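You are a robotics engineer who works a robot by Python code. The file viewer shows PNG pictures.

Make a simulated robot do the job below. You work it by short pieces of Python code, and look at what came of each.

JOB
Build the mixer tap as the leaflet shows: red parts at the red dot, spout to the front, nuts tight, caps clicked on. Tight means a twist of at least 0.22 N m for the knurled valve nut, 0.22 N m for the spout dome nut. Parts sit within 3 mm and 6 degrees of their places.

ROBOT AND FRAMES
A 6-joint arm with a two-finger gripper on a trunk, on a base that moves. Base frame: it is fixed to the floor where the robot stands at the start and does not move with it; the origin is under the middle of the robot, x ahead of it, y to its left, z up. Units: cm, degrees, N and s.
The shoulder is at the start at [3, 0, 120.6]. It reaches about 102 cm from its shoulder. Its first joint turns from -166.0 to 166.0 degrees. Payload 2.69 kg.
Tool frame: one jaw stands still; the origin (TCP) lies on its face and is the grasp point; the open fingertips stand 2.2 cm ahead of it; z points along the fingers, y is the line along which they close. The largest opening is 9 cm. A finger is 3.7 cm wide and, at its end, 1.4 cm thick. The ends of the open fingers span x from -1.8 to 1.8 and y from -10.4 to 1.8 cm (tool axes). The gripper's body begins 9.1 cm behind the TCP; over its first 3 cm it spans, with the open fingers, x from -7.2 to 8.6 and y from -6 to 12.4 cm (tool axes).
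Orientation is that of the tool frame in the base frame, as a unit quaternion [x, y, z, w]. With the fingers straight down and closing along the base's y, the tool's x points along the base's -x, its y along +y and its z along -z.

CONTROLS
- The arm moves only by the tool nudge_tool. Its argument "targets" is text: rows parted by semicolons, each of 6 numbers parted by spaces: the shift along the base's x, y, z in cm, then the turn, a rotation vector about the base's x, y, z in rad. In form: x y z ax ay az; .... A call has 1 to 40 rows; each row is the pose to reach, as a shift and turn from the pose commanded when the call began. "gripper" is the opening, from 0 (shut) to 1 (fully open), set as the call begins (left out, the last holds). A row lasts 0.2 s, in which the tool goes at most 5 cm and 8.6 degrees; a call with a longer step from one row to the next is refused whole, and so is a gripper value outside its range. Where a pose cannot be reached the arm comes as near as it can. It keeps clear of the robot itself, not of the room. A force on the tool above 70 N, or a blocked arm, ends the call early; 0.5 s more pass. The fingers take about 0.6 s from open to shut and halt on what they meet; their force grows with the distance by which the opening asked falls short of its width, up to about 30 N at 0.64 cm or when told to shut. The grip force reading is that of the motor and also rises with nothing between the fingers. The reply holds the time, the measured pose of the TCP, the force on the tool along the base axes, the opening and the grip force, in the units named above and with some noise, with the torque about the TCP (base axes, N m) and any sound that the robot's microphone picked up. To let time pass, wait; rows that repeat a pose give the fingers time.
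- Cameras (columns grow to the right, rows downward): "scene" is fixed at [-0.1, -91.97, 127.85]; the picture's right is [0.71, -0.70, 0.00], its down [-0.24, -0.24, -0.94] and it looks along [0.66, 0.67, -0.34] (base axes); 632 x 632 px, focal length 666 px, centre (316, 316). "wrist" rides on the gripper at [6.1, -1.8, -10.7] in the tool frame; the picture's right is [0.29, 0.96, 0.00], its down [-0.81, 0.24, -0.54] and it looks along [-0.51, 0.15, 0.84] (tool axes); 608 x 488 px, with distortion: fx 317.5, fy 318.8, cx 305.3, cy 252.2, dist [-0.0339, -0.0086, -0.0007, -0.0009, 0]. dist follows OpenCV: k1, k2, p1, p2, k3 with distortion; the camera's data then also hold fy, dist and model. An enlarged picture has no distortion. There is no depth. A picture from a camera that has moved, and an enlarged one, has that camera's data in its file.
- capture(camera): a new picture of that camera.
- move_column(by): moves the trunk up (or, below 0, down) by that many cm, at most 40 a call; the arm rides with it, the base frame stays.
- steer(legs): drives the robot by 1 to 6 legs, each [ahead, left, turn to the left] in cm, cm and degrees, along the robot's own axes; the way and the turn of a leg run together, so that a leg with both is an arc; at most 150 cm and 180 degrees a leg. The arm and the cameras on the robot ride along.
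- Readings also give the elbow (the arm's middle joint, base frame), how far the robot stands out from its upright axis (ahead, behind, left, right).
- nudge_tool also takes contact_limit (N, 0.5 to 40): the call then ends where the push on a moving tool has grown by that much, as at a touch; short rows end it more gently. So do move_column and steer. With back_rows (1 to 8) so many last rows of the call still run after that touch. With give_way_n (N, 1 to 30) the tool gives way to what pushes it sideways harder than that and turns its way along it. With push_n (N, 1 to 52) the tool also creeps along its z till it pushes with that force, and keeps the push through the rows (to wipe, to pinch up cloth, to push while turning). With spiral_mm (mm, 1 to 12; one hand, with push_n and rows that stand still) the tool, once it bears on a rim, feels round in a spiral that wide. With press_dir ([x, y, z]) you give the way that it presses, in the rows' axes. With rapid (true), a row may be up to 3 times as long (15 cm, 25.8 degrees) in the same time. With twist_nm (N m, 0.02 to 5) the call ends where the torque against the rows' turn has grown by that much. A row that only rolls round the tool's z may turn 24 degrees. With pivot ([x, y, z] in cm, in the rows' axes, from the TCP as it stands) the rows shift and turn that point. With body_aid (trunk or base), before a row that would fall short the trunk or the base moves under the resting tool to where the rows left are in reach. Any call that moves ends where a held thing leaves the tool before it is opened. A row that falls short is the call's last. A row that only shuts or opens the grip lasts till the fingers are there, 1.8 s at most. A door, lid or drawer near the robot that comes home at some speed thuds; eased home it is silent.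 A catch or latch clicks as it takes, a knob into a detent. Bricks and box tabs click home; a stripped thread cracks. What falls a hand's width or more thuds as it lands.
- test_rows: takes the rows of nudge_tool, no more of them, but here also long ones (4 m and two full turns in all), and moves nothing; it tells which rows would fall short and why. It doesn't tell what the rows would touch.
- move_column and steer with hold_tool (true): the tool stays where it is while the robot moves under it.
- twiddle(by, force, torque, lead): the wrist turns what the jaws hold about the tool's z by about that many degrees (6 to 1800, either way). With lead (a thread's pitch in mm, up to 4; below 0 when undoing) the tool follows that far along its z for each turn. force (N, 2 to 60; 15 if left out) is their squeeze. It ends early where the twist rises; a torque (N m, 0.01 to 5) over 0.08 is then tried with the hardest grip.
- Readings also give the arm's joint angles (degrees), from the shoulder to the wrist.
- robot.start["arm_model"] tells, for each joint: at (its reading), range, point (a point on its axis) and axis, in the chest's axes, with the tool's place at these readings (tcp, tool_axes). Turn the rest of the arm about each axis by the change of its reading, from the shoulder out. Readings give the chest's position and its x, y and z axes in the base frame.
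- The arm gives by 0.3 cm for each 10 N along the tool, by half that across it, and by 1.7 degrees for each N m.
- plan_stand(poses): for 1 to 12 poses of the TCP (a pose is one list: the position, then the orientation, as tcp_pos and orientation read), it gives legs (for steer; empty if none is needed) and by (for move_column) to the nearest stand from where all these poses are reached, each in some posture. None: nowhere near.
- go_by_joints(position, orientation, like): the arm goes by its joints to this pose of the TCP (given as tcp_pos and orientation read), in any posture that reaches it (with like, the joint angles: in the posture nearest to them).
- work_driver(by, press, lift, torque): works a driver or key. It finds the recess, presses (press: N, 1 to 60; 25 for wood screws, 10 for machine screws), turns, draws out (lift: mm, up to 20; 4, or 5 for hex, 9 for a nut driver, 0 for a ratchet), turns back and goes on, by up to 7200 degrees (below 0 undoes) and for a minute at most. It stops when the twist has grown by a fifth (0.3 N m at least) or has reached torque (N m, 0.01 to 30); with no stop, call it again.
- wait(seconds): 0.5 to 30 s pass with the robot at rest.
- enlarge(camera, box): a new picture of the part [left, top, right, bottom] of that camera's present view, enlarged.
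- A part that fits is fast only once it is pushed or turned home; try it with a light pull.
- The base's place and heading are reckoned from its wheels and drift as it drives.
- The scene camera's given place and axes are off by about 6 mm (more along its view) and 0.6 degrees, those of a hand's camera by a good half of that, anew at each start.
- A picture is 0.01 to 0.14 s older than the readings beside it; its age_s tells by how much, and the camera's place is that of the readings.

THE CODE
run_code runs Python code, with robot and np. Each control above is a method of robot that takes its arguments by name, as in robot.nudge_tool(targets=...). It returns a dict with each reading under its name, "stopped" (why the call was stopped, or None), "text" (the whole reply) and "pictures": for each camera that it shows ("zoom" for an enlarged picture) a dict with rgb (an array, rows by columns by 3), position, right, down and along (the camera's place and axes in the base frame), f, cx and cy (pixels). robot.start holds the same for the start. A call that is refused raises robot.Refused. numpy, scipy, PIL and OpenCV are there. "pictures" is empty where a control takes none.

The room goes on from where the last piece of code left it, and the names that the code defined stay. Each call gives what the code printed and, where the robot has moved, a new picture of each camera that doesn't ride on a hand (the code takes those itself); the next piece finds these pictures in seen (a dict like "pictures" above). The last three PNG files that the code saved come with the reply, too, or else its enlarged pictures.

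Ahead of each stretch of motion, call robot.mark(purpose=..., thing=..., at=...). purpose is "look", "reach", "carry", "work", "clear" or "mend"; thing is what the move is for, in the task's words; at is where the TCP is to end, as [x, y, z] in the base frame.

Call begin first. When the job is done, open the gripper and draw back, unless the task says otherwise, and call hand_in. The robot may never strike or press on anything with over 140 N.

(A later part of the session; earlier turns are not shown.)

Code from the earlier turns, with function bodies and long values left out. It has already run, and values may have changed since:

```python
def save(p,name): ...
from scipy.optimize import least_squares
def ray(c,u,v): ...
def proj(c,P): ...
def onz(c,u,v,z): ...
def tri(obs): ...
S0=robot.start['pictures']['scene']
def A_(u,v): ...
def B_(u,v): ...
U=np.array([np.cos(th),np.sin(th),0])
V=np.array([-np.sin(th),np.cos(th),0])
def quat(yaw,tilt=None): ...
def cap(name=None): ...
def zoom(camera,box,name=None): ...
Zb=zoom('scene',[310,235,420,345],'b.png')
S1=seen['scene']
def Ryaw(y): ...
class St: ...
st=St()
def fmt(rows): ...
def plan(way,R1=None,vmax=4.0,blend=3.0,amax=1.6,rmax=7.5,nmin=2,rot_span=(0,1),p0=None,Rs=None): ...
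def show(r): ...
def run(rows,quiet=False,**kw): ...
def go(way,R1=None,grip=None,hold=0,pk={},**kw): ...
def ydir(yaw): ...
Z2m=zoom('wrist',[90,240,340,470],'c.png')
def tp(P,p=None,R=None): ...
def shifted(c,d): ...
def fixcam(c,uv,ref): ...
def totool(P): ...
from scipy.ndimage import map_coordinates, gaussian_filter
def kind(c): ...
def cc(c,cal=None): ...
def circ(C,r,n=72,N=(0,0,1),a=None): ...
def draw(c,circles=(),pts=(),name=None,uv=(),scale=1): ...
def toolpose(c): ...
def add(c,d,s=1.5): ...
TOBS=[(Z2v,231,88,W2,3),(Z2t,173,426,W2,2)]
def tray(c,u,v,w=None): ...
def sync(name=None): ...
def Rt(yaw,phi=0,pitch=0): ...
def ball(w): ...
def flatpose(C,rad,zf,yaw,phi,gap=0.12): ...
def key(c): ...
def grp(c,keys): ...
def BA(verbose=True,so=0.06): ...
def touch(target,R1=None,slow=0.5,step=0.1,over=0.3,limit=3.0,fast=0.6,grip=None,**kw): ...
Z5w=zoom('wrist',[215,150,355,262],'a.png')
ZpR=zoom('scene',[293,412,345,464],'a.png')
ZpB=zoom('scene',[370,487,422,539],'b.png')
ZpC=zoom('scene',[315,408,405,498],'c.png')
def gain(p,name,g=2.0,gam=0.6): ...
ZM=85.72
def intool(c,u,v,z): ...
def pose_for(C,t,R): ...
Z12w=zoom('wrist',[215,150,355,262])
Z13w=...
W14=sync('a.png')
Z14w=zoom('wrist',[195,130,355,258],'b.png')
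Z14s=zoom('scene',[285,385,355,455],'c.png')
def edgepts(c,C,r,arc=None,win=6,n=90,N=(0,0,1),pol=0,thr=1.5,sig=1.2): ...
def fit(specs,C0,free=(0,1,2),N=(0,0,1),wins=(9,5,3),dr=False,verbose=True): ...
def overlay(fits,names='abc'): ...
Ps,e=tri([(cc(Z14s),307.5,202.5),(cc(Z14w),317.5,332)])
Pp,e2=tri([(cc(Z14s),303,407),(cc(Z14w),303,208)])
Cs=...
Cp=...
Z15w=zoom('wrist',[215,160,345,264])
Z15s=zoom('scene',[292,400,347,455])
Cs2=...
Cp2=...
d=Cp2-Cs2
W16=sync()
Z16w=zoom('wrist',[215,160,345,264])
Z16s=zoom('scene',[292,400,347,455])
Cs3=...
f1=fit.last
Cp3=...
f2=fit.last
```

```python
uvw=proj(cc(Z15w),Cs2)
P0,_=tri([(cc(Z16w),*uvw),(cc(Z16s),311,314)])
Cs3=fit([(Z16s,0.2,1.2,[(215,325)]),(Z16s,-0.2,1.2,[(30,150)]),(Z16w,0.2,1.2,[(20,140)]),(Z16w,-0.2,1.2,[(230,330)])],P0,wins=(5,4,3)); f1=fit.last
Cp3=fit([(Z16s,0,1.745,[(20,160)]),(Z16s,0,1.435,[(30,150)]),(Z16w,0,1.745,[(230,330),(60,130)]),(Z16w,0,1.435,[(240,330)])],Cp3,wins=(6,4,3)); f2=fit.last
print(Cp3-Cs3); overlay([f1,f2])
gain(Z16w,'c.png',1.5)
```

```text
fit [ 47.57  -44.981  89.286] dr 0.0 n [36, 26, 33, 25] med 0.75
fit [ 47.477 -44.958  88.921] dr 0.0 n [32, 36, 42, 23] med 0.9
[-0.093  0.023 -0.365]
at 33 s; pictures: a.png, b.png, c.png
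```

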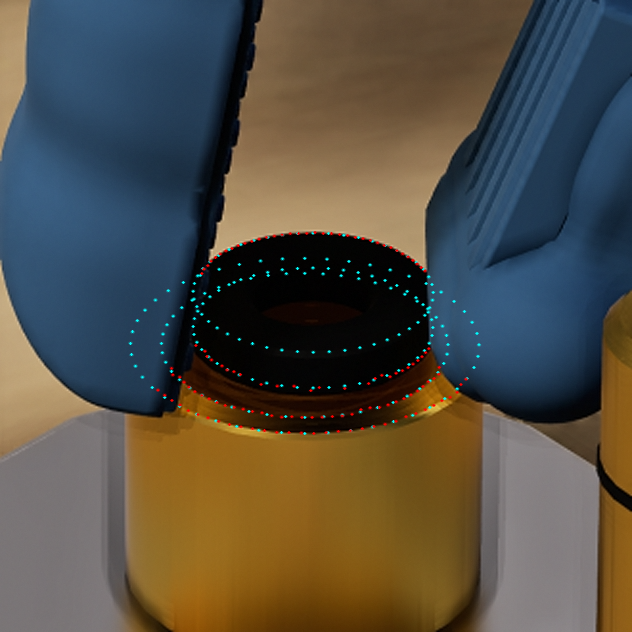

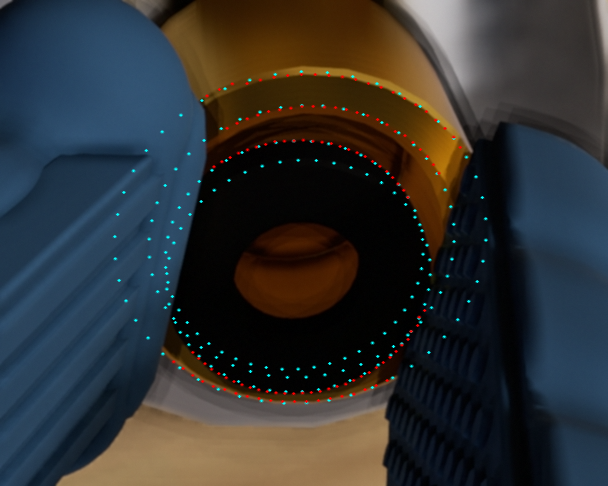

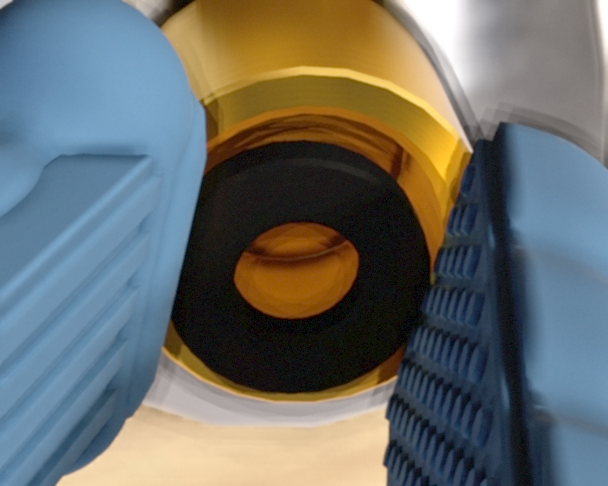

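```python
r=run([[-0.06,0.03,-0.1,0,0,0]]*2)
robot.mark(purpose='clear',thing='first black seal',at=[float(x) for x in st.p])
r=run([[0,0,0,0,0,0]]*2,gripper=2.7/9)
W17=sync()
Z17w=zoom('wrist',[215,130,365,250]); gain(Z17w,'a.png',1.5); Z17s=zoom('scene',[292,400,347,455],'b.png')
```

```text
clock=33.7 tcp_pos=[46.87, -44.04, 91.08] orientation=[-0.383, 0.92, 0.081, -0.034] ft_force=[0.3, 0.1, 1.0] moment=[0.02, -0.03, 0.0] opening=2.26 grasp_force=10.9 | stopped: None
   > joints allow a turn about the tool's z of: [270.0, -60.0]
   cmd [ 46.884 -44.276  91.122]
clock=34.7 tcp_pos=[46.81, -43.99, 91.2] orientation=[-0.379, 0.921, 0.082, -0.034] ft_force=[0.8, 0.4, 1.1] moment=[-0.01, 0.02, 0.01] opening=2.71 grasp_force=0.1 | stopped: None
   > mean force: [0.47, -0.43, 1.0]
   > joints allow a turn about the tool's z of: [270.0, -60.0]
   cmd [ 46.884 -44.276  91.122]
at 35 s; pictures: scene, a.png, b.png
```

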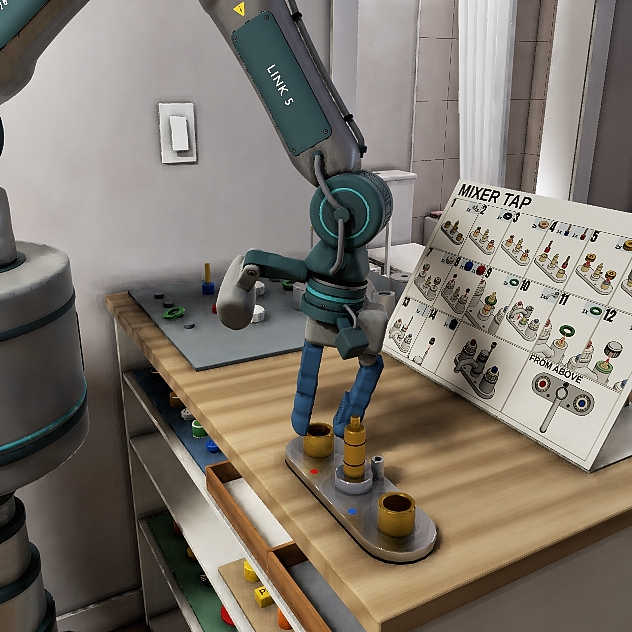

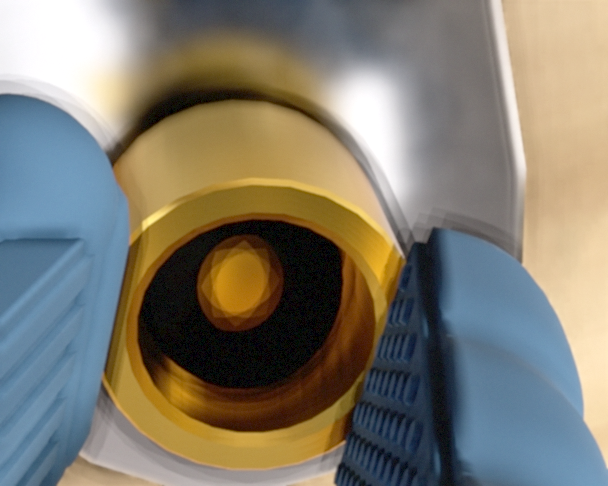

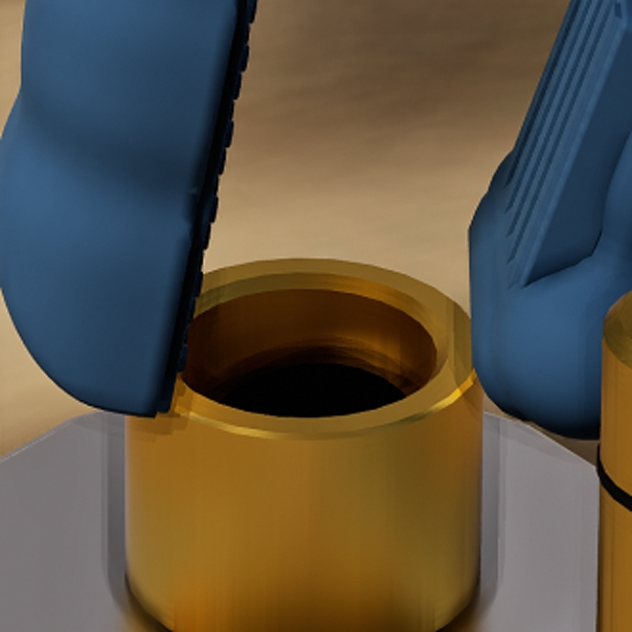

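```python
o,d=ray(cc(S0),459,180); t=(-7.2-o@V)/(d@V); P=o+t*d; print('leaflet top left',P,P@U)
add(ZpR,{'pR':tuple(proj(cc(ZpR),Cp))},1.5); add(Z14w,{'pR':tuple(proj(cc(Z14w),Cp))},1.5)
add(Z15w,{'pR':tuple(proj(cc(Z15w),Cp2))},2); add(Z16w,{'pR':tuple(proj(cc(Z16w),Cp3))},2)
add(W14,{'rd':(301,85.3),'gd':(146,19)},0.7); add(S1,{'rd':(275+146/3.718,400+265.5/3.718)},0.3); add(ZpC,{'gd':(441,358)},2)
TOBS.append((Z14s,188,279,W14,2)); TOBS.append((Z16s,162,413,W16,2))
PT=BA(so=0.09)
S2=onz(cc(S0),*B_(335,455),ZM+0.4); print(S2)
R=Rt(0,10); p=pose_for([S2[0],S2[1],ZM+9.5],[0,-1.375,1.93],R)
robot.mark(purpose='reach',thing='second black seal',at=[float(p[0]),float(p[1]),88.0])
r=go([st.p+[0,0,5],p],R,grip=2.5,pk=dict(vmax=4.2,amax=1.2,blend=5,rot_span=(0.12,1)))
W18=sync('a.png'); print(st.p,p)
```

```text
leaflet top left [ 92.48  -31.881 111.386] 97.55610365075935
wrist [ 0.018 -0.18   0.003] [-0.194 -0.293  0.178] sd [0.071 0.103 0.103] [0.229 0.157 0.179]
scene [ 0.323  0.97  -0.206] [ 0.207  0.041 -0.107]
fc [1.77  0.165 2.196] rms 0.40825564300763945
off [ 52.29 -34.68 120.32] [ 0.073 -0.004  0.004]
off [ 57.59 -17.24 108.03] [-0.003  0.077 -0.016]
off [ 59.63 -17.78  99.83] [-0.035 -0.086 -0.005]
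off [ 45.36 -51.08 103.81] [-0.065 -0.034  0.037]
off [ 45.21 -51.26 101.45] [0.057 0.03  0.024]
off [ 45.26 -51.22 101.44] [-0.015  0.016 -0.039]
bc [74.159 13.016 92.135] [0.308 0.438 0.224] [0.7 1.2]
d1 [74.192  1.448 86.441] [0.197 0.233 0.168] [1.  0.6 0.1 1. ]
gd [ 48.149 -53.238  88.405] [0.109 0.101 0.113] [0.4 0.6]
gl [89.874 10.213 86.755] [0.393 0.412 0.258] [0.2 1.1 0.2]
h1 [70.485 -4.955 88.124] [0.152 0.173 0.136] [0.3 0.4 0.3 0.4]
h2 [80.066  6.331 88.253] [0.281 0.323 0.207] [0.1 0.5 0.4]
mc [ 51.602 -14.791  85.564] [0.109 0.11  0.129] [0.6 0.5 0.3 0.3]
n1 [85.115 14.342 87.809] [0.405 0.486 0.268] [0.2 0.7 0.3]
n2 [95.304 11.863 87.726] [0.49  0.488 0.282] [0.3 1.  0.9]
pR [ 47.504 -44.916  88.832] [0.097 0.092 0.095] [0.4 0.3 0.2 0.4]
rc [68.466  2.156 87.271] [0.21  0.278 0.177] [0.4 0.6]
rd [ 43.945 -47.84   86.281] [0.101 0.096 0.111] [0.1 0.1]
s1 [ 62.232 -12.061  86.032] [0.101 0.119 0.099] [0.4 0.4 0.5 0.3]
[ 83.478 -15.482  86.12 ]
clock=38.4 tcp_pos=[83.61, -14.45, 97.13] orientation=[-0.003, 0.996, 0.085, 0.001] ft_force=[0.2, 0.4, 0.2] moment=[-0.01, -0.02, 0.0] opening=2.51 grasp_force=0.0 | stopped: None
   > joints allow a turn about the tool's z of: [200.0, -140.0]
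   cmd [ 83.478 -14.463  97.359]
[ 83.556 -14.575  97.118] [ 83.478 -14.463  97.359]
at 38 s; pictures: scene, a.png
```

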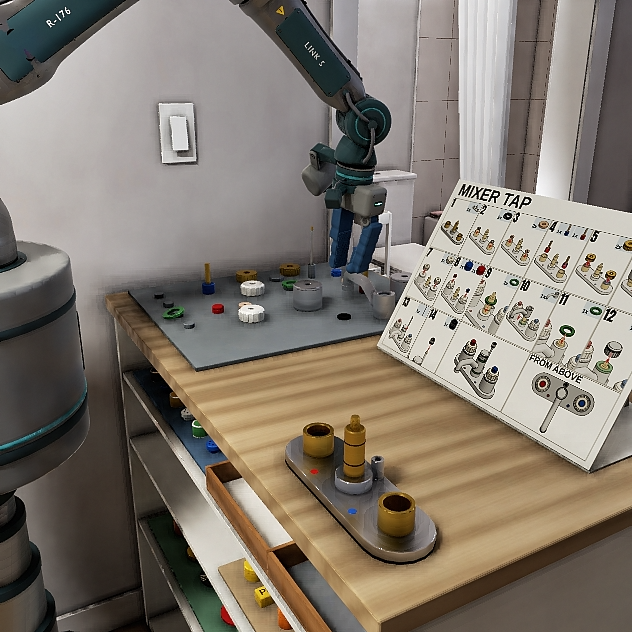

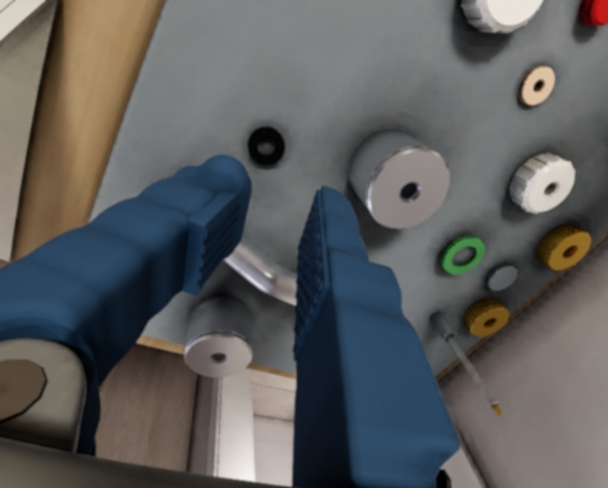

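```python
Z18a=zoom('wrist',[340,50,608,290],'a.png'); Z18b=zoom('wrist',[400,225,608,430],'b.png'); Z18c=zoom('wrist',[170,115,370,390],'c.png')
Z18w=zoom('wrist',[226,115,306,179])
C0=onz(cc(W18),266.5,146.5,ZM+0.2)
def fitflat(zc,C0,rad=1.21,t=0.4,arcs=None,wins=(10,6,3)):
    k=cc(zc); a=proj(k,np.array(C0)+[0,0,0.3])-proj(k,np.array(C0)); an=np.degrees(np.arctan2(a[1],a[0]))
    arcs=arcs or ([((an-70)%360,(an+70)%360)],[((an+110)%360,(an+250)%360)])
    return fit([(zc,t/2,rad,arcs[0]),(zc,-t/2,rad,arcs[1])],C0,free=(0,1),wins=wins)
C=fitflat(Z18w,C0); print(C0,C)
```

```text
fit [ 83.29  -15.542  85.92 ] dr 0.0 n [35, 34] med 0.86
[ 83.315 -15.526  85.92 ] [ 83.29  -15.542  85.92 ]
at 38 s; pictures: a.png, b.png, c.png
```

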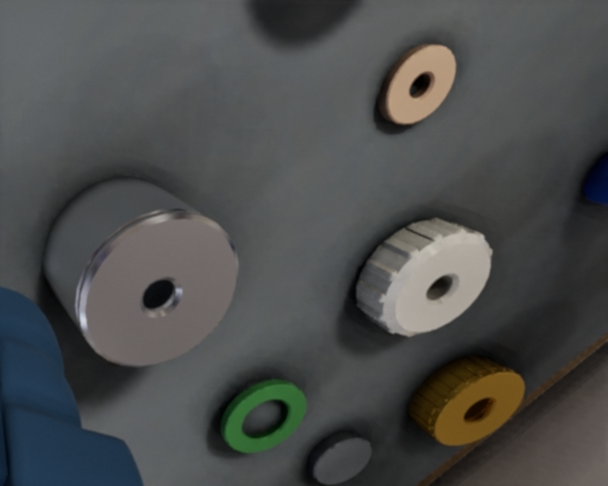

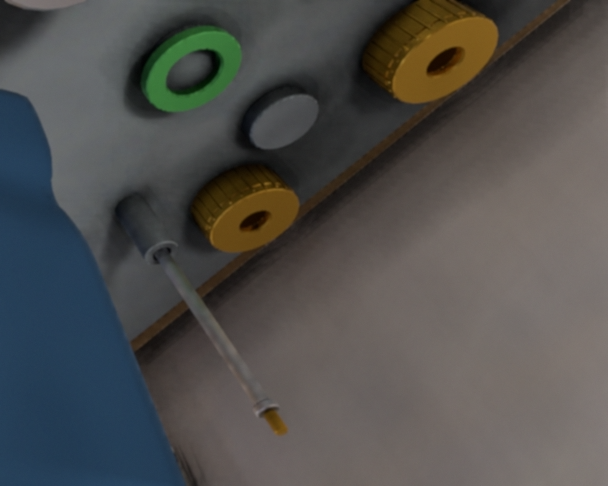

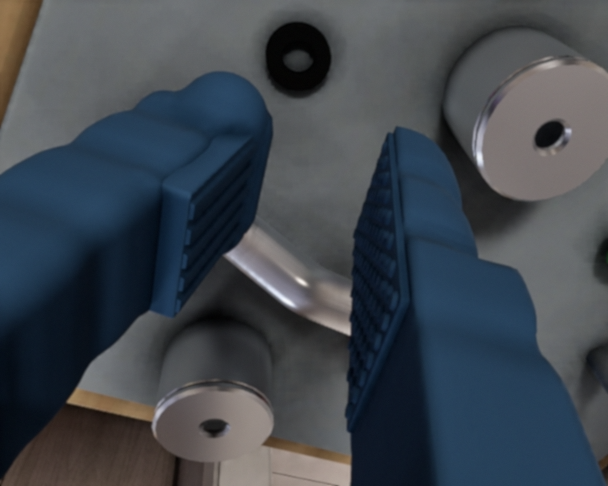

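```python
add(Z18a,{'d1':(421,85),'h2':(442,287),'n1':(480,410),'sh1':(162,297),'g2':(265,417),'gl':(342,460)},1.3)
add(Z18b,{'n2':(255,220),'rodtip':(282,431),'rodstand':(161,251)},1.5); add(Z18c,{'sh2':(214,428)},1.5)
add(S0,{'sh1':B_(171,314),'rodtip':B_(189,53),'rodstand':B_(189,224),'g2':B_(103,305)},0.4); add(Zb,{'sh2':(542,237),'s2':(196.5,469)},1.5)
add(Z2m,{'g2':(191,323)},1.5); add(Z18w,{'s2':tuple(proj(cc(Z18w),C))},2)
PT=BA(so=0.09)
C=fitflat(Z18w,C)
R=Rt(0,10); p=pose_for(C+[0,0,0.75],[0,-1.375,1.93],R)
r=go([p],R,pk=dict(vmax=2.5,amax=0.8))
W19=sync(); print(st.p,p)
Z19w=zoom('wrist',[215,150,355,262]); gain(Z19w,'b.png',1.5)
C2=fitflat(Z19w,C,arcs=([(30,140)],[(230,350)]),wins=(18,10,5,3)); overlay([fit.last]); print(st.R.inv().apply(C2-st.p))
```

```text
wrist [-0.016 -0.086 -0.046] [-0.045 -0.221  0.216] sd [0.071 0.109 0.094] [0.177 0.134 0.145]
scene [ 0.326  0.722 -0.296] [ 0.064  0.029 -0.168]
fc [1.721 0.167 2.199] rms 0.4941666686123435
off [ 52.29 -34.68 120.32] [ 0.097 -0.025 -0.013]
off [ 57.59 -17.24 108.03] [-0.011  0.123 -0.041]
off [ 59.63 -17.78  99.83] [-0.06  -0.057 -0.067]
off [ 45.36 -51.08 103.81] [-0.055 -0.019  0.051]
off [ 45.21 -51.26 101.45] [0.06  0.038 0.028]
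off [ 45.26 -51.22 101.44] [-0.013  0.017 -0.024]
off [ 77.44 -18.23 107.33] [ 0.007 -0.03   0.08 ]
bc [74.367 13.406 91.919] [0.281 0.393 0.209] [0.7 1.5]
d1 [74.368  1.704 86.236] [0.14  0.139 0.132] [1.3 1.  0.6 0.9 0.3]
g2 [88.098  3.555 87.11 ] [0.205 0.241 0.21 ] [0.2 2.9 1.5]
gd [ 48.195 -53.231  88.441] [0.112 0.098 0.108] [0.2 0.3]
gl [90.098 10.495 86.532] [0.217 0.23  0.179] [0.3 1.1 0.6 0.2]
h1 [70.561 -4.827 88.02 ] [0.145 0.148 0.133] [0.5 0.5 0.4 0.6]
h2 [80.311  6.654 88.002] [0.162 0.17  0.15 ] [0.8 0.5 0.3 0.7]
mc [ 51.57  -14.748  85.539] [0.117 0.107 0.137] [0.4 0.6 0.5 0.2]
n1 [85.318 14.659 87.591] [0.196 0.222 0.166] [0.2 0.7 0.  0.1]
n2 [95.286 11.903 87.621] [0.258 0.26  0.19 ] [0.1 1.6 0.3 0.2]
pR [ 47.552 -44.869  88.835] [0.105 0.098 0.093] [0.4 0.3 0.2 0.4]
rc [68.555  2.354 87.123] [0.198 0.253 0.167] [0.3 0.5]
rd [ 43.971 -47.819  86.301] [0.106 0.103 0.108] [0.1 0.1]
rodstand [96.763  6.538 88.719] [0.322 0.338 0.246] [0.1 0.2]
rodtip [96.849  6.632 96.977] [0.533 0.604 0.269] [0.1 0.2]
s1 [ 62.25  -11.992  85.962] [0.109 0.105 0.099] [0.5 0.3 0.4 0.3]
s2 [ 83.326 -15.576  85.971] [0.126 0.108 0.133] [0.3 0.1]
sh1 [82.727 -6.673 90.216] [0.148 0.144 0.158] [0.4 0.8]
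sh2 [ 99.86  -16.097  90.29 ] [0.204 0.146 0.179] [0.1 0.1]
fit [ 83.305 -15.549  85.92 ] dr 0.0 n [36, 34] med 1.25
clock=40.2 tcp_pos=[83.22, -14.26, 88.96] orientation=[0.003, 0.996, 0.087, 0.001] ft_force=[-0.1, 0.4, -0.2] moment=[0.0, 0.0, -0.01] opening=2.51 grasp_force=0.0 | stopped: None
   > joints allow a turn about the tool's z of: [200.0, -140.0]
   cmd [ 83.305 -14.53   88.809]
[ 83.348 -14.336  88.928] [ 83.305 -14.53   88.809]
fit [ 83.405 -15.474  85.92 ] dr 0.0 n [25, 30] med 1.02
[-0.06  -1.64   2.767]
at 40 s; pictures: scene, b.png, a.png
```

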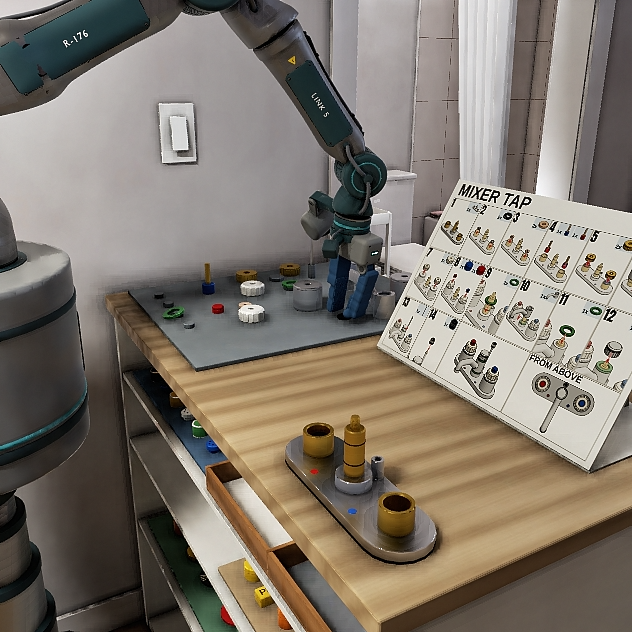

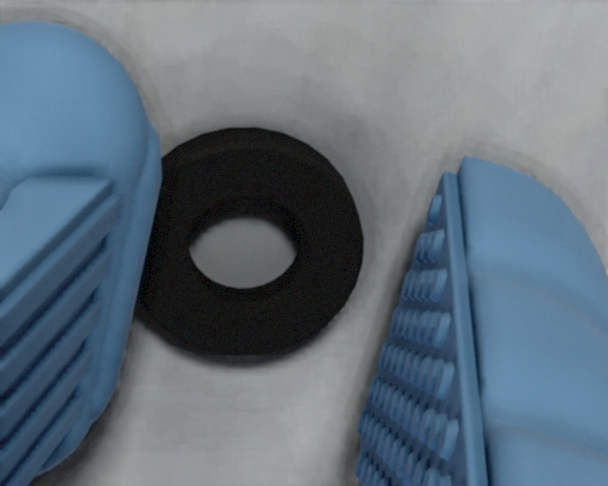

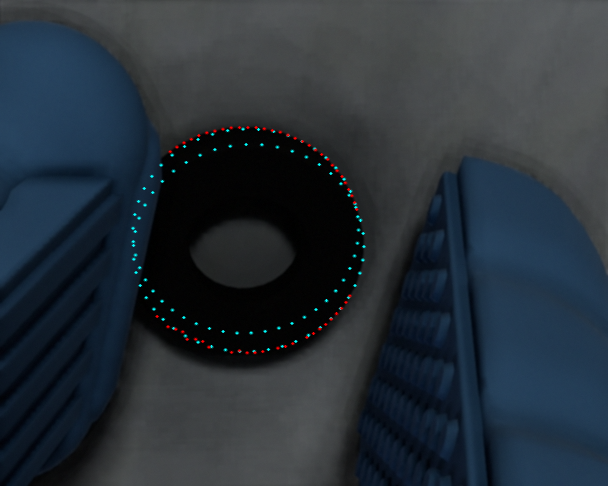

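```python
def at_toolz(c,u,v,z):
    o,d=tray(c,u,v); return o+d*(z-o[2])/d[2]
GT=at_toolz(Z12w,277,291,1.88); print('gripped seal in tool',GT)
C2=onz(cc(Z19w),245,241,ZM+0.2)
p=pose_for(C2,GT+[0,-0.11,0],R); d=p-st.p; rv=(R*st.R.inv()).as_rotvec(); print(d,np.degrees(rv))
def seat(d,rv,pre=0.25):
    zs=np.r_[0.25*d[2],0.5*d[2],0.75*d[2],d[2]+np.arange(0,0.7,0.1)]
    r=run([np.r_[d[:2],z,rv] for z in zs],contact_limit=3.0)
    return r
r=seat(d,rv)
W20=sync(); Z20w=zoom('wrist',[215,150,355,262]); gain(Z20w,'a.png',1.5); print(st.p)
```

```text
gripped seal in tool [-0.069 -1.263  1.88 ]
[-0.042 -0.161 -0.919] [0.067 0.022 0.226]
clock=42.5 tcp_pos=[83.11, -14.47, 88.68] orientation=[0.0, 0.996, 0.086, 0.0] ft_force=[0.7, 1.6, 0.5] moment=[-0.01, -0.02, 0.01] opening=2.51 grasp_force=0.0 | stopped: None
   > joints allow a turn about the tool's z of: [200.0, -140.0]
   cmd [ 83.307 -14.497  88.61 ]
[ 83.072 -14.547  88.597]
at 42 s; pictures: scene, a.png
```

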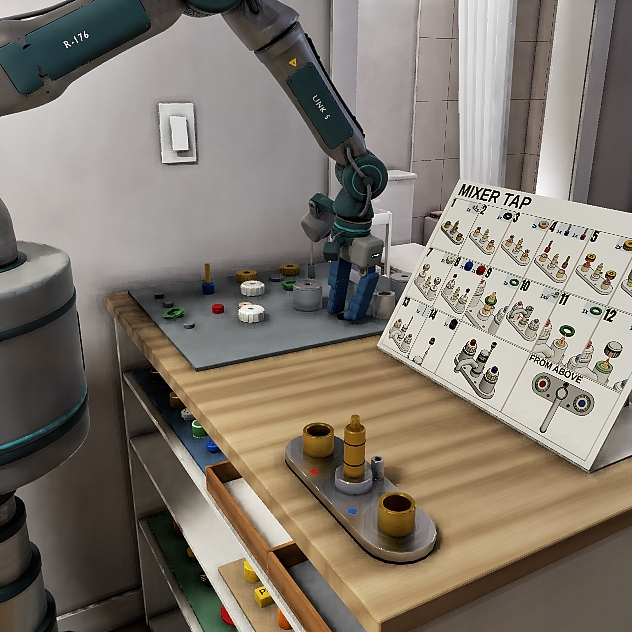

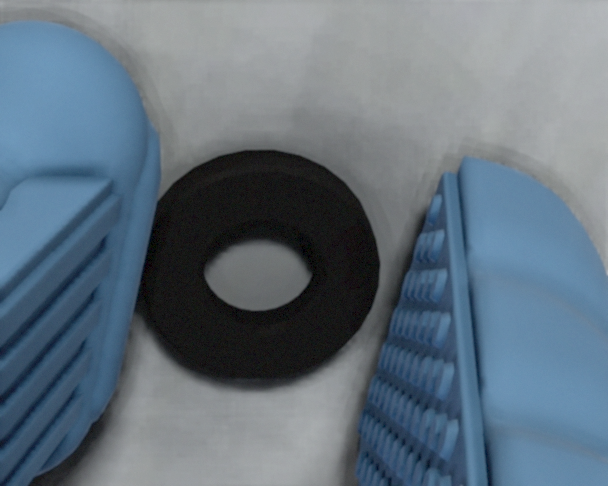

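```python
def seat(d,rv,limit=3.0):
    n=max(1,int(np.ceil((-d[2]-0.2)/0.3)))
    zs=np.r_[np.arange(1,n+1)/n*(d[2]+0.2),d[2]+0.1-np.arange(0,0.7,0.1)]
    return run([np.r_[d[:2],z,rv] for z in zs],contact_limit=limit)
C2=onz(cc(Z20w),259,264,ZM+0.2)
p=pose_for(C2,GT+[0,-0.11,0],R); d=p-st.p; print(d)
d[0]*=0.5
r=seat(d,np.zeros(3))
W21=sync(); Z21w=zoom('wrist',[215,150,355,262]); gain(Z21w,'a.png',1.5); print(st.p)
Z21s=zoom('scene',[318,290,368,340]); gain(Z21s,'b.png',1.5)
```

```text
[ 0.03  -0.018 -0.587]
clock=44.1 tcp_pos=[83.14, -14.53, 88.04] orientation=[0.0, 0.996, 0.086, 0.0] ft_force=[-0.7, -1.0, 2.1] moment=[-0.03, 0.0, -0.04] opening=2.48 grasp_force=0.1 | stopped: stopped in row 6: the force on the tool changed by as much as was asked; the commanded pose now lies on the row's line, as far along as the tool got
   > joints allow a turn about the tool's z of: [200.0, -140.0]
   > stopped in row 6: the force on the tool changed by as much as was asked; the commanded pose now lies on the row's line, as far along as the tool got
   cmd [ 83.14 -14.53  88.04]
[ 83.124 -14.672  88.014]
at 44 s; pictures: scene, a.png, b.png
```

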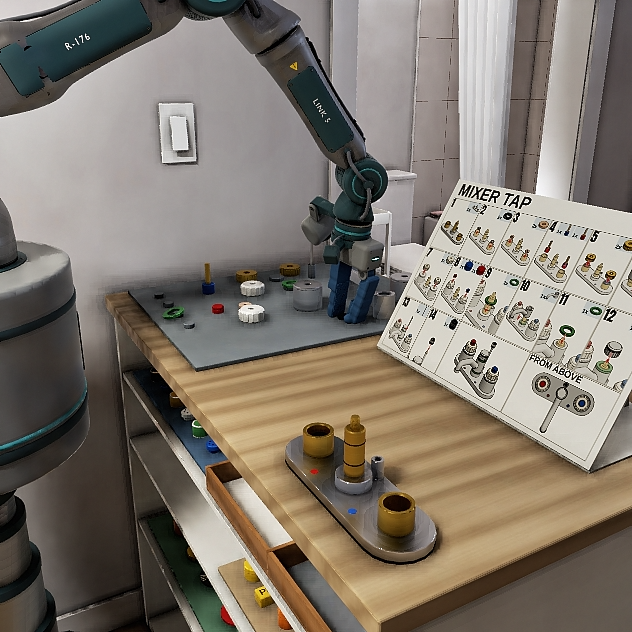

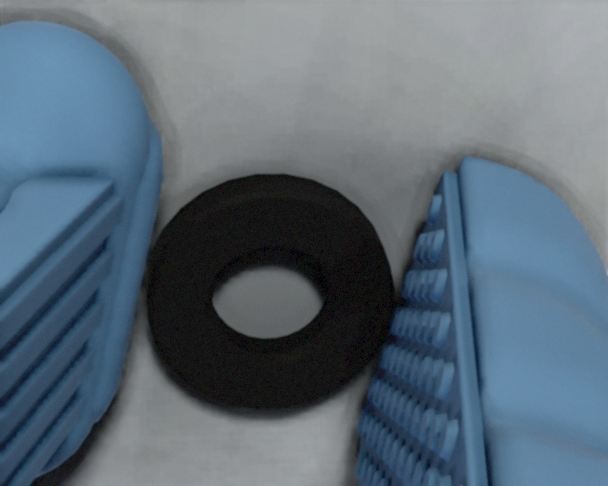

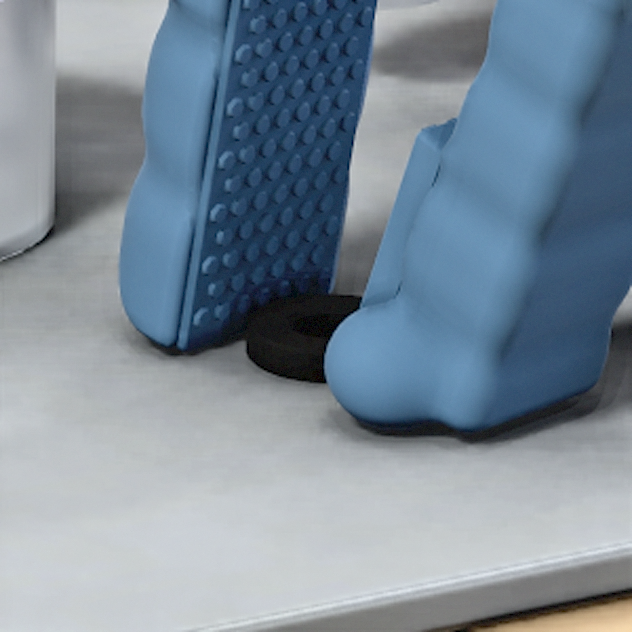

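```python
r=run([[0,0,-0.12,0,0,0],[0,0,-0.2,0,0,0]])
r=run([[0,0,0,0,0,0]]*3,gripper=2.0/9)
if r['opening']>=2.24:
    robot.mark(purpose='carry',thing='second black seal',at=[42.5,-59.2,91.1])
    r=run([[0,0,z,0,0,0] for z in (0.2,0.5,0.9,1.2,1.3)])
W22=sync(); Z22w=zoom('wrist',[215,150,355,262]); gain(Z22w,'a.png',1.5); print(st.p)
Z22s=zoom('scene',[318,285,368,335]); gain(Z22s,'b.png',1.5)
```

```text
clock=44.6 tcp_pos=[83.14, -14.54, 88.03] orientation=[0.0, 0.996, 0.086, 0.0] ft_force=[-0.5, 0.3, 4.2] moment=[-0.12, 0.03, -0.03] opening=2.48 grasp_force=0.1 | stopped: None
   > joints allow a turn about the tool's z of: [200.0, -140.0]
   cmd [ 83.124 -14.672  87.814]
clock=45.6 tcp_pos=[83.16, -14.58, 88.0] orientation=[0.0, 0.996, 0.086, 0.0] ft_force=[-0.4, -0.1, 3.5] moment=[-0.03, -0.05, 0.01] opening=2.18 grasp_force=11.6 | stopped: None
   > mean force: [-1.11, 0.03, 3.27]
   > joints allow a turn about the tool's z of: [200.0, -140.0]
   cmd [ 83.124 -14.672  87.814]
[ 83.169 -14.747  87.929]
at 46 s; pictures: scene, a.png, b.png
```

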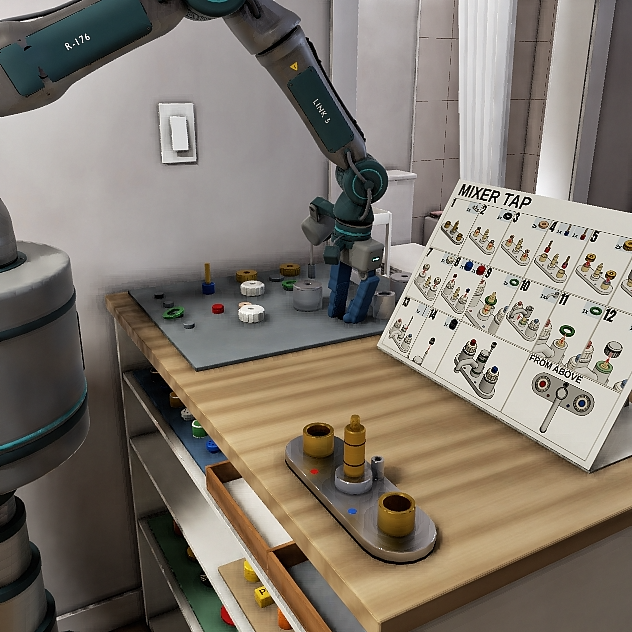

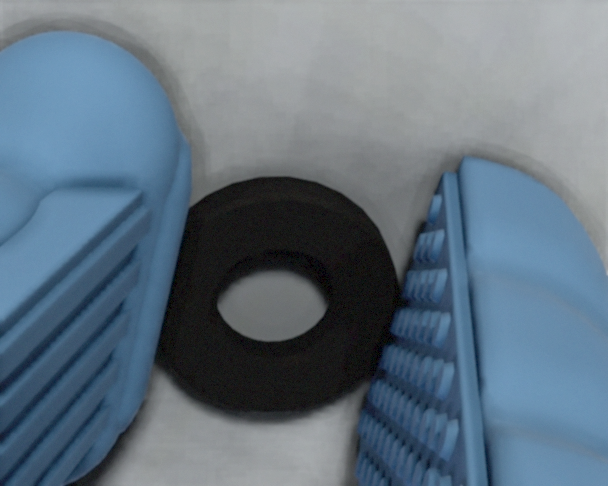

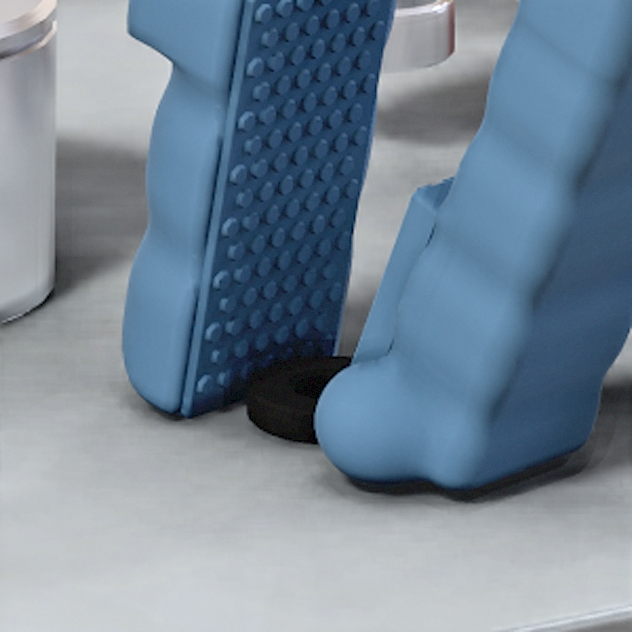

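```python
def edge_u(z,v0=160,v1=300):
    im=np.asarray(z['rgb']).astype(float); b=im[...,2]-im[...,0]; out=[]
    for v in range(v0,v1,10):
        row=gaussian_filter(b[v,100:260],1); g=-np.gradient(row); i=np.argmax(g); w=g[i-2:i+3]; out.append(100+(w*np.arange(i-2,i+3)).sum()/w.sum())
    return np.mean(out)
print([round(edge_u(z),1) for z in (Z5w,Z12w,Z13w,Z22w)])
robot.mark(purpose='carry',thing='second black seal',at=[42.5,-59.2,91.1])
r=run([[0,0,z,0,0,0] for z in (0.2,0.5,0.9,1.3,1.6)])
sync(); print(edge_u(zoom('wrist',[215,150,355,262])))
potB=onz(cc(ZpB),328,187,88.85); print(potB)
seal_t=GT.copy()
if r['grasp_force']>8:
    R=Rt(37,10); p=pose_for(potB+[0,0,2.6],seal_t,R)
    w1=np.array([70,-20,92.5]); w2=p+[10,-3,0.3]
    rows=plan([w1,w2,p],R,vmax=2.3,amax=0.3,blend=[8,7],rot_span=(0.15,0.9)); print(len(rows))
    P=np.array(rows)[:,:3]+st.p; print(P[::3])
```

```text
[np.float64(185.2), np.float64(181.5), np.float64(181.7), np.float64(182.6)]
clock=47.0 tcp_pos=[83.17, -14.58, 89.52] orientation=[0.0, 0.996, 0.086, -0.001] ft_force=[-0.7, 0.5, 0.2] moment=[0.02, 0.01, 0.01] opening=2.18 grasp_force=11.3 | stopped: None
   > joints allow a turn about the tool's z of: [200.0, -140.0]
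   cmd [ 83.169 -14.747  89.529]
182.76572598302852
[ 43.153 -59.894  88.85 ]
37
[[ 83.075 -14.801  89.51 ]
 [ 81.031 -15.613  89.978]
 [ 76.542 -17.421  91.002]
 [ 70.993 -21.188  92.153]
 [ 67.18  -26.857  92.71 ]
 [ 64.532 -33.221  92.914]
 [ 61.898 -39.59   93.113]
 [ 59.264 -45.96   93.312]
 [ 56.63  -52.33   93.512]
 [ 53.585 -58.478  93.695]
 [ 47.75  -60.6    93.67 ]
 [ 43.838 -59.591  93.559]
 [ 42.546 -59.203  93.521]]
at 47 s; pictures: scene, 193_zoom.png
```

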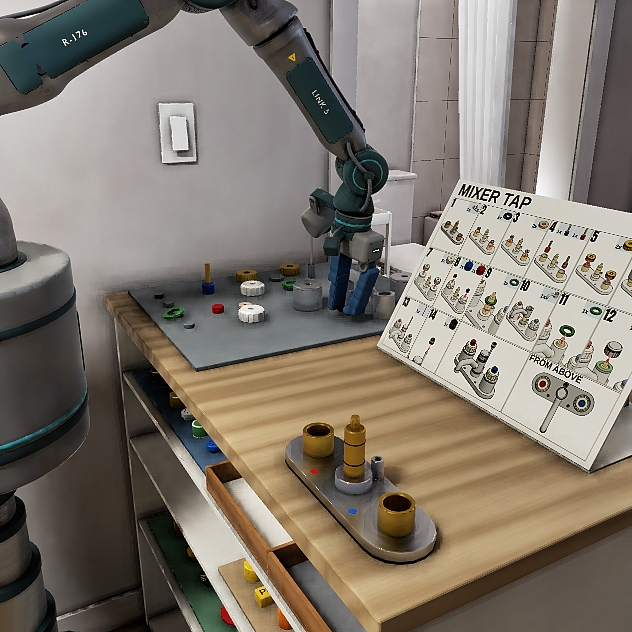

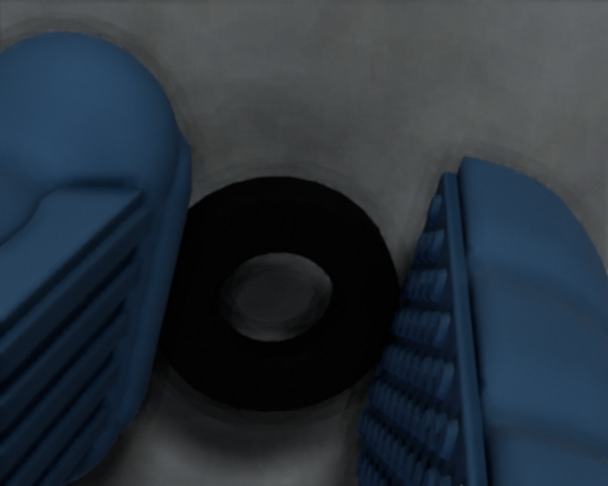

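```python
r=run(rows)
def cam_box(c,P,half,asp=1.0):
    u,v=proj(cc(c),P); return [u-half,v-half*asp,u+half,v+half*asp]
def over_pot(pot,Pseal_t,rad=1.21,t=0.4,near=False,names='ab'):
    W=sync(); Ps=st.p+st.R.apply(Pseal_t)
    zw=zoom('wrist',[215,160,345,264] if near else [195,130,355,258]); zs=zoom('scene',cam_box(S0,(Ps+pot)/2,30 if near else 40))
    return W,zw,zs,Ps
W23,Z23w,Z23s,Ps=over_pot(potB,seal_t)
draw(Z23w,[(Ps+[0,0,.2],1.21),(potB,1.745)],name='a.png'); draw(Z23s,[(Ps+[0,0,.2],1.21),(potB,1.745)],name='b.png')
```

```text
clock=54.6 tcp_pos=[42.53, -58.85, 93.56] orientation=[-0.316, 0.945, 0.083, -0.03] ft_force=[-0.7, 0.9, 0.5] moment=[0.02, -0.01, 0.01] opening=2.18 grasp_force=11.5 | stopped: None
   > joints allow a turn about the tool's z of: [280.0, -60.0]
   cmd [ 42.546 -59.203  93.521]
at 55 s; pictures: scene, a.png, b.png
```

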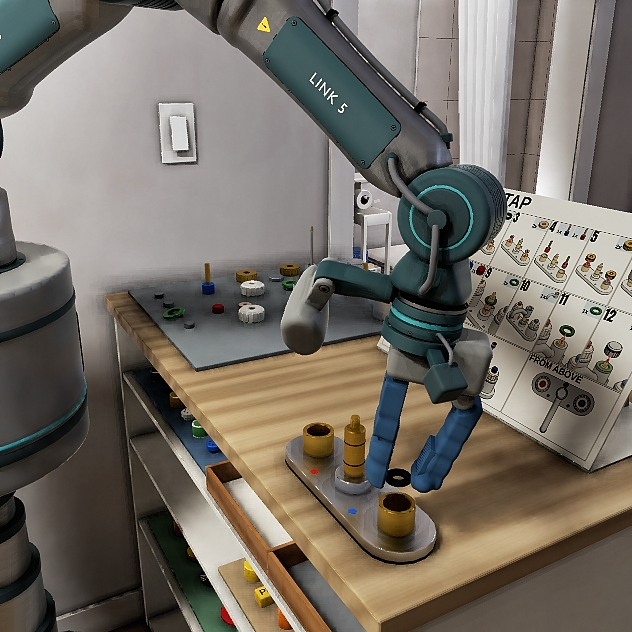

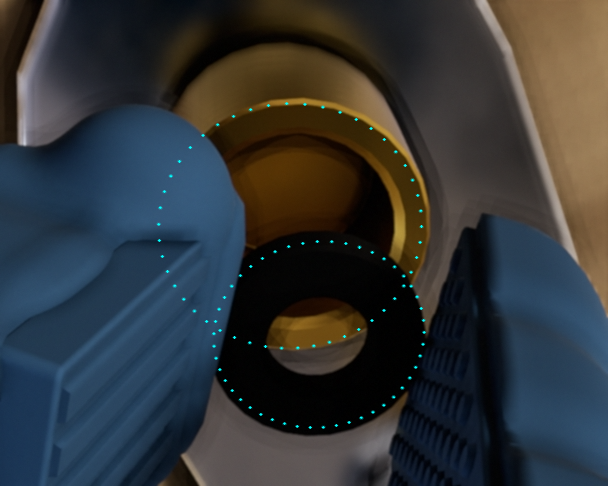

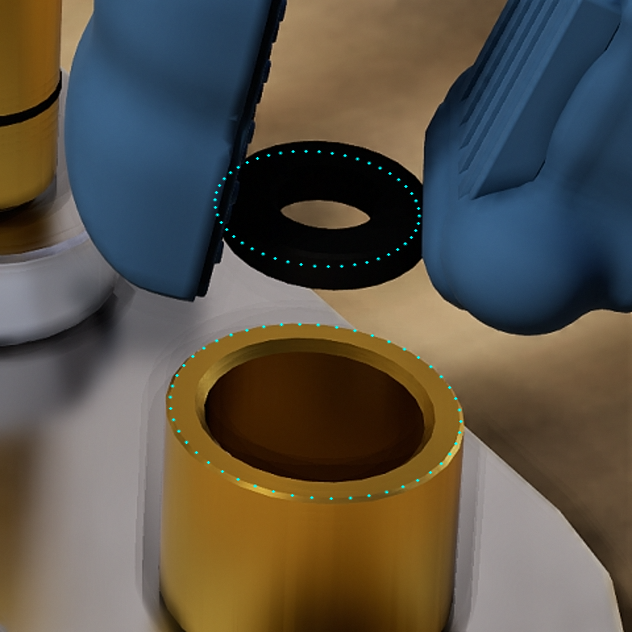

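```python
def _score(specs,C,N,search):
    c=specs[0][0]; k=cc(c)
    if '_sm' not in c: c['_sm']=gaussian_filter(np.sqrt(np.asarray(c['rgb']).astype(float)*255),(1.2,1.2,0))
    if '_g' not in c:
        im=gaussian_filter(c['_sm'],(0.8,0.8,0)); c['_g']=(np.gradient(im,axis=1),np.gradient(im,axis=0))
    gx,gy=c['_g']; UV=[];NN=[];PO=[]
    for s in specs:
        a=np.linspace(0,2*np.pi,72,endpoint=False); Cs=C+N*s[1]
        uv=proj(k,circ(Cs,s[2],N=N,a=a)); t=proj(k,circ(Cs,s[2],N=N,a=a+1e-3))-uv; t/=np.linalg.norm(t,axis=1)[:,None]
        nn=np.stack([t[:,1],-t[:,0]],1); nn*=np.sign(((uv-proj(k,Cs))*nn).sum(1))[:,None]; an=np.degrees(np.arctan2(nn[:,1],nn[:,0]))%360
        m=np.array([s[3] is None or any((x-a0)%360<=(a1-a0)%360 for a0,a1 in s[3]) for x in an]); UV.append(uv[m]);NN.append(nn[m]);PO+= [s[4] if len(s)>4 else 0]*int(m.sum())
    UV=np.vstack(UV);NN=np.vstack(NN);PO=np.array(PO); best=(-1,0,0); H,Wd=gx.shape[:2]
    for du in range(-search,search+1):
        for dv in range(-search,search+1):
            u=np.clip((UV[:,0]+du).astype(int),0,Wd-1); v=np.clip((UV[:,1]+dv).astype(int),0,H-1)
            g=gx[v,u]*NN[:,:1]+gy[v,u]*NN[:,1:]; t=-gx[v,u]*NN[:,1:]+gy[v,u]*NN[:,:1]
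            m=np.maximum(np.linalg.norm(g,axis=1)-np.linalg.norm(t,axis=1),0)*((PO==0)|(np.sign(g.sum(1))==PO)); sc=np.sqrt(m).mean()
            if sc>best[0]: best=(sc,du,dv)
    return best
def fitview(specs,C0,search=18,N=(0,0,1),dr=False):
    """2-D fit in one picture; returns the centre at the same depth, its pixel, and the fit record"""
    N=np.array(N,float); N/=np.linalg.norm(N); c=specs[0][0]; k=cc(c); C=np.array(C0,float)
    dep=(C-k['position'])@k['along']; s=dep/k['f']
    if search:
        _,du,dv=_score(specs,C,N,search); C=C+s*(du*k['right']+dv*k['down'])
    ddr=0.
    for w in (4,3):
        E=[edgepts(q[0],C+N*q[1],q[2]+ddr,q[3],w,N=N,pol=(q[4] if len(q)>4 else 0)) for q in specs]
        def res(x):
            Cx=C+s*(x[0]*k['right']+x[1]*k['down']); out=[]
            for q,e in zip(specs,E):
                if len(e)==0: continue
                uv=proj(k,circ(Cx+N*q[1],q[2]+(x[2]*s if dr else 0),240,N)); i=np.argmin(((e[:,None]-uv[None])**2).sum(2),1)
                t=uv[(i+1)%240]-uv[i-1]; t/=np.linalg.norm(t,axis=1)[:,None]; dd=e-uv[i]; out.append(dd[:,0]*t[:,1]-dd[:,1]*t[:,0])
            return np.concatenate(out)
        so=least_squares(res,[0.1,0.1]+([ddr/s] if dr else []),loss='soft_l1',f_scale=0.8); C=C+s*(so.x[0]*k['right']+so.x[1]*k['down'])
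        if dr: ddr=so.x[2]*s
    return C,proj(k,C),(specs,C,E,N,ddr),float(np.median(np.abs(so.fun)))
def fit2(specs,C0,search=18,N=(0,0,1),dr=False,recs=None):
    cams=[]
    for s in specs:
        if not any(s[0] is c for c in cams): cams.append(s[0])
    obs=[];info=[]
    for i,c in enumerate(cams):
        C,uv,rec,med=fitview([s for s in specs if s[0] is c],C0[i] if np.ndim(C0)==2 else C0,search,N,dr); obs.append((cc(c),*uv)); info.append((uv.round(1).tolist(),round(med,2),round(rec[4],3)))
        if recs is not None: recs.append(rec)
    P,e=tri(obs); print('fit2',P,'miss',round(e[0]*2,3),info); return P
def seal_vs_pot(zw,zs,Ps,pot,near=False,rad=1.21,t=0.4,pol=1):
    recs=[]
    Cs=fit2([(zs,t/2,rad,[(215,325)],pol),(zs,-t/2,rad,[(30,150)],pol),(zw,t/2,rad,[(20,140)],pol),(zw,-t/2,rad,[(230,330)],pol)],Ps,recs=recs)
    if near: sp=[(zs,0,1.745,[(30,150)]),(zs,0,1.435,[(40,140)]),(zw,0,1.745,[(240,330),(60,120)]),(zw,0,1.435,[(240,330)])]
    else: sp=[(zs,0,1.745,[(190,350)]),(zs,0,1.435,[(10,170)]),(zs,-0.11,1.31,[(200,340)]),(zw,0,1.745,[(230,20),(75,100)]),(zw,0,1.435,[(260,20)])]
    Cp=fit2(sp,pot,recs=recs); overlay(recs); d=Cp-Cs; print('pot-part',d); return Cs,Cp,d
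Cs,CpB,d=seal_vs_pot(Z23w,Z23s,Ps,potB)
```

```text
fit2 [ 43.159 -59.841  91.592] miss 0.118 [([326.6, 215.1], 1.73, 0.0), ([319.3, 337.8], 1.57, 0.0)]
fit2 [ 43.101 -59.882  88.893] miss 0.071 [([314.5, 408.7], 0.25, 0.0), ([298.9, 234.3], 0.77, 0.0)]
pot-part [-0.058 -0.041 -2.699]
at 55 s; pictures: a.png, b.png
```

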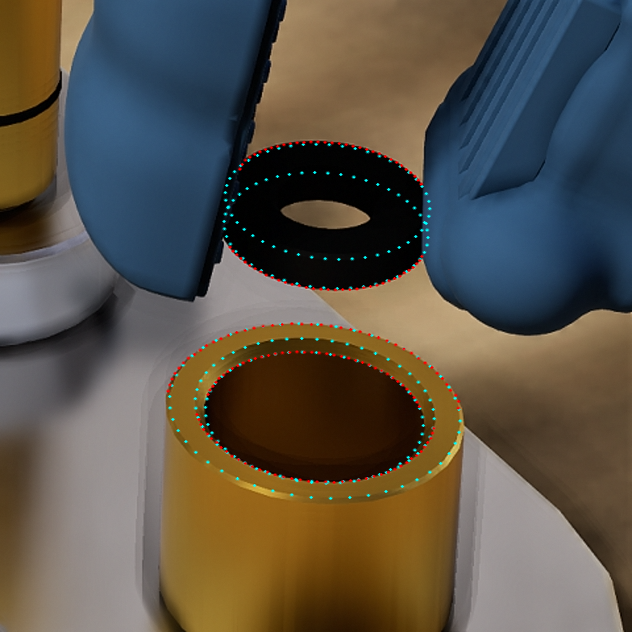

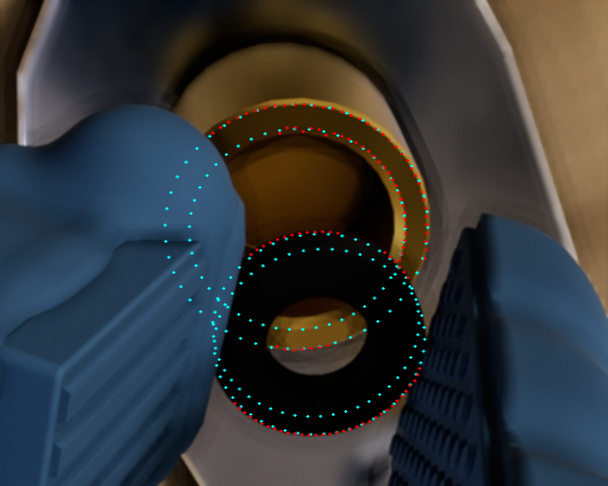

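```python
seal_tt=st.R.inv().apply(Cs-st.p)
r=go([st.p+[d[0],d[1],-1.0],st.p+[d[0],d[1],d[2]+0.2+0.15]],pk=dict(vmax=0.8,amax=0.3,blend=0.5))
W24,Z24w,Z24s,Ps=over_pot(CpB,seal_tt,near=True)
Cs,Cp_,d=seal_vs_pot(Z24w,Z24s,Ps,CpB,near=True)
```

```text
clock=56.1 tcp_pos=[42.4, -58.97, 91.08] orientation=[-0.316, 0.945, 0.083, -0.03] ft_force=[0.5, 0.0, -0.1] moment=[0.01, 0.0, -0.04] opening=2.18 grasp_force=11.1 | stopped: None
   > joints allow a turn about the tool's z of: [280.0, -60.0]
   cmd [ 42.469 -59.133  91.173]
fit2 [ 43.156 -59.823  89.188] miss 0.123 [([320.8, 306.3], 1.67, 0.0), ([297.7, 275.7], 0.94, 0.0)]
fit2 [ 43.251 -59.767  88.762] miss 0.069 [([317.9, 337.4], 0.64, 0.0), ([287.0, 262.7], 0.74, 0.0)]
pot-part [ 0.095  0.056 -0.426]
at 56 s; pictures: scene, a.png, b.png
```

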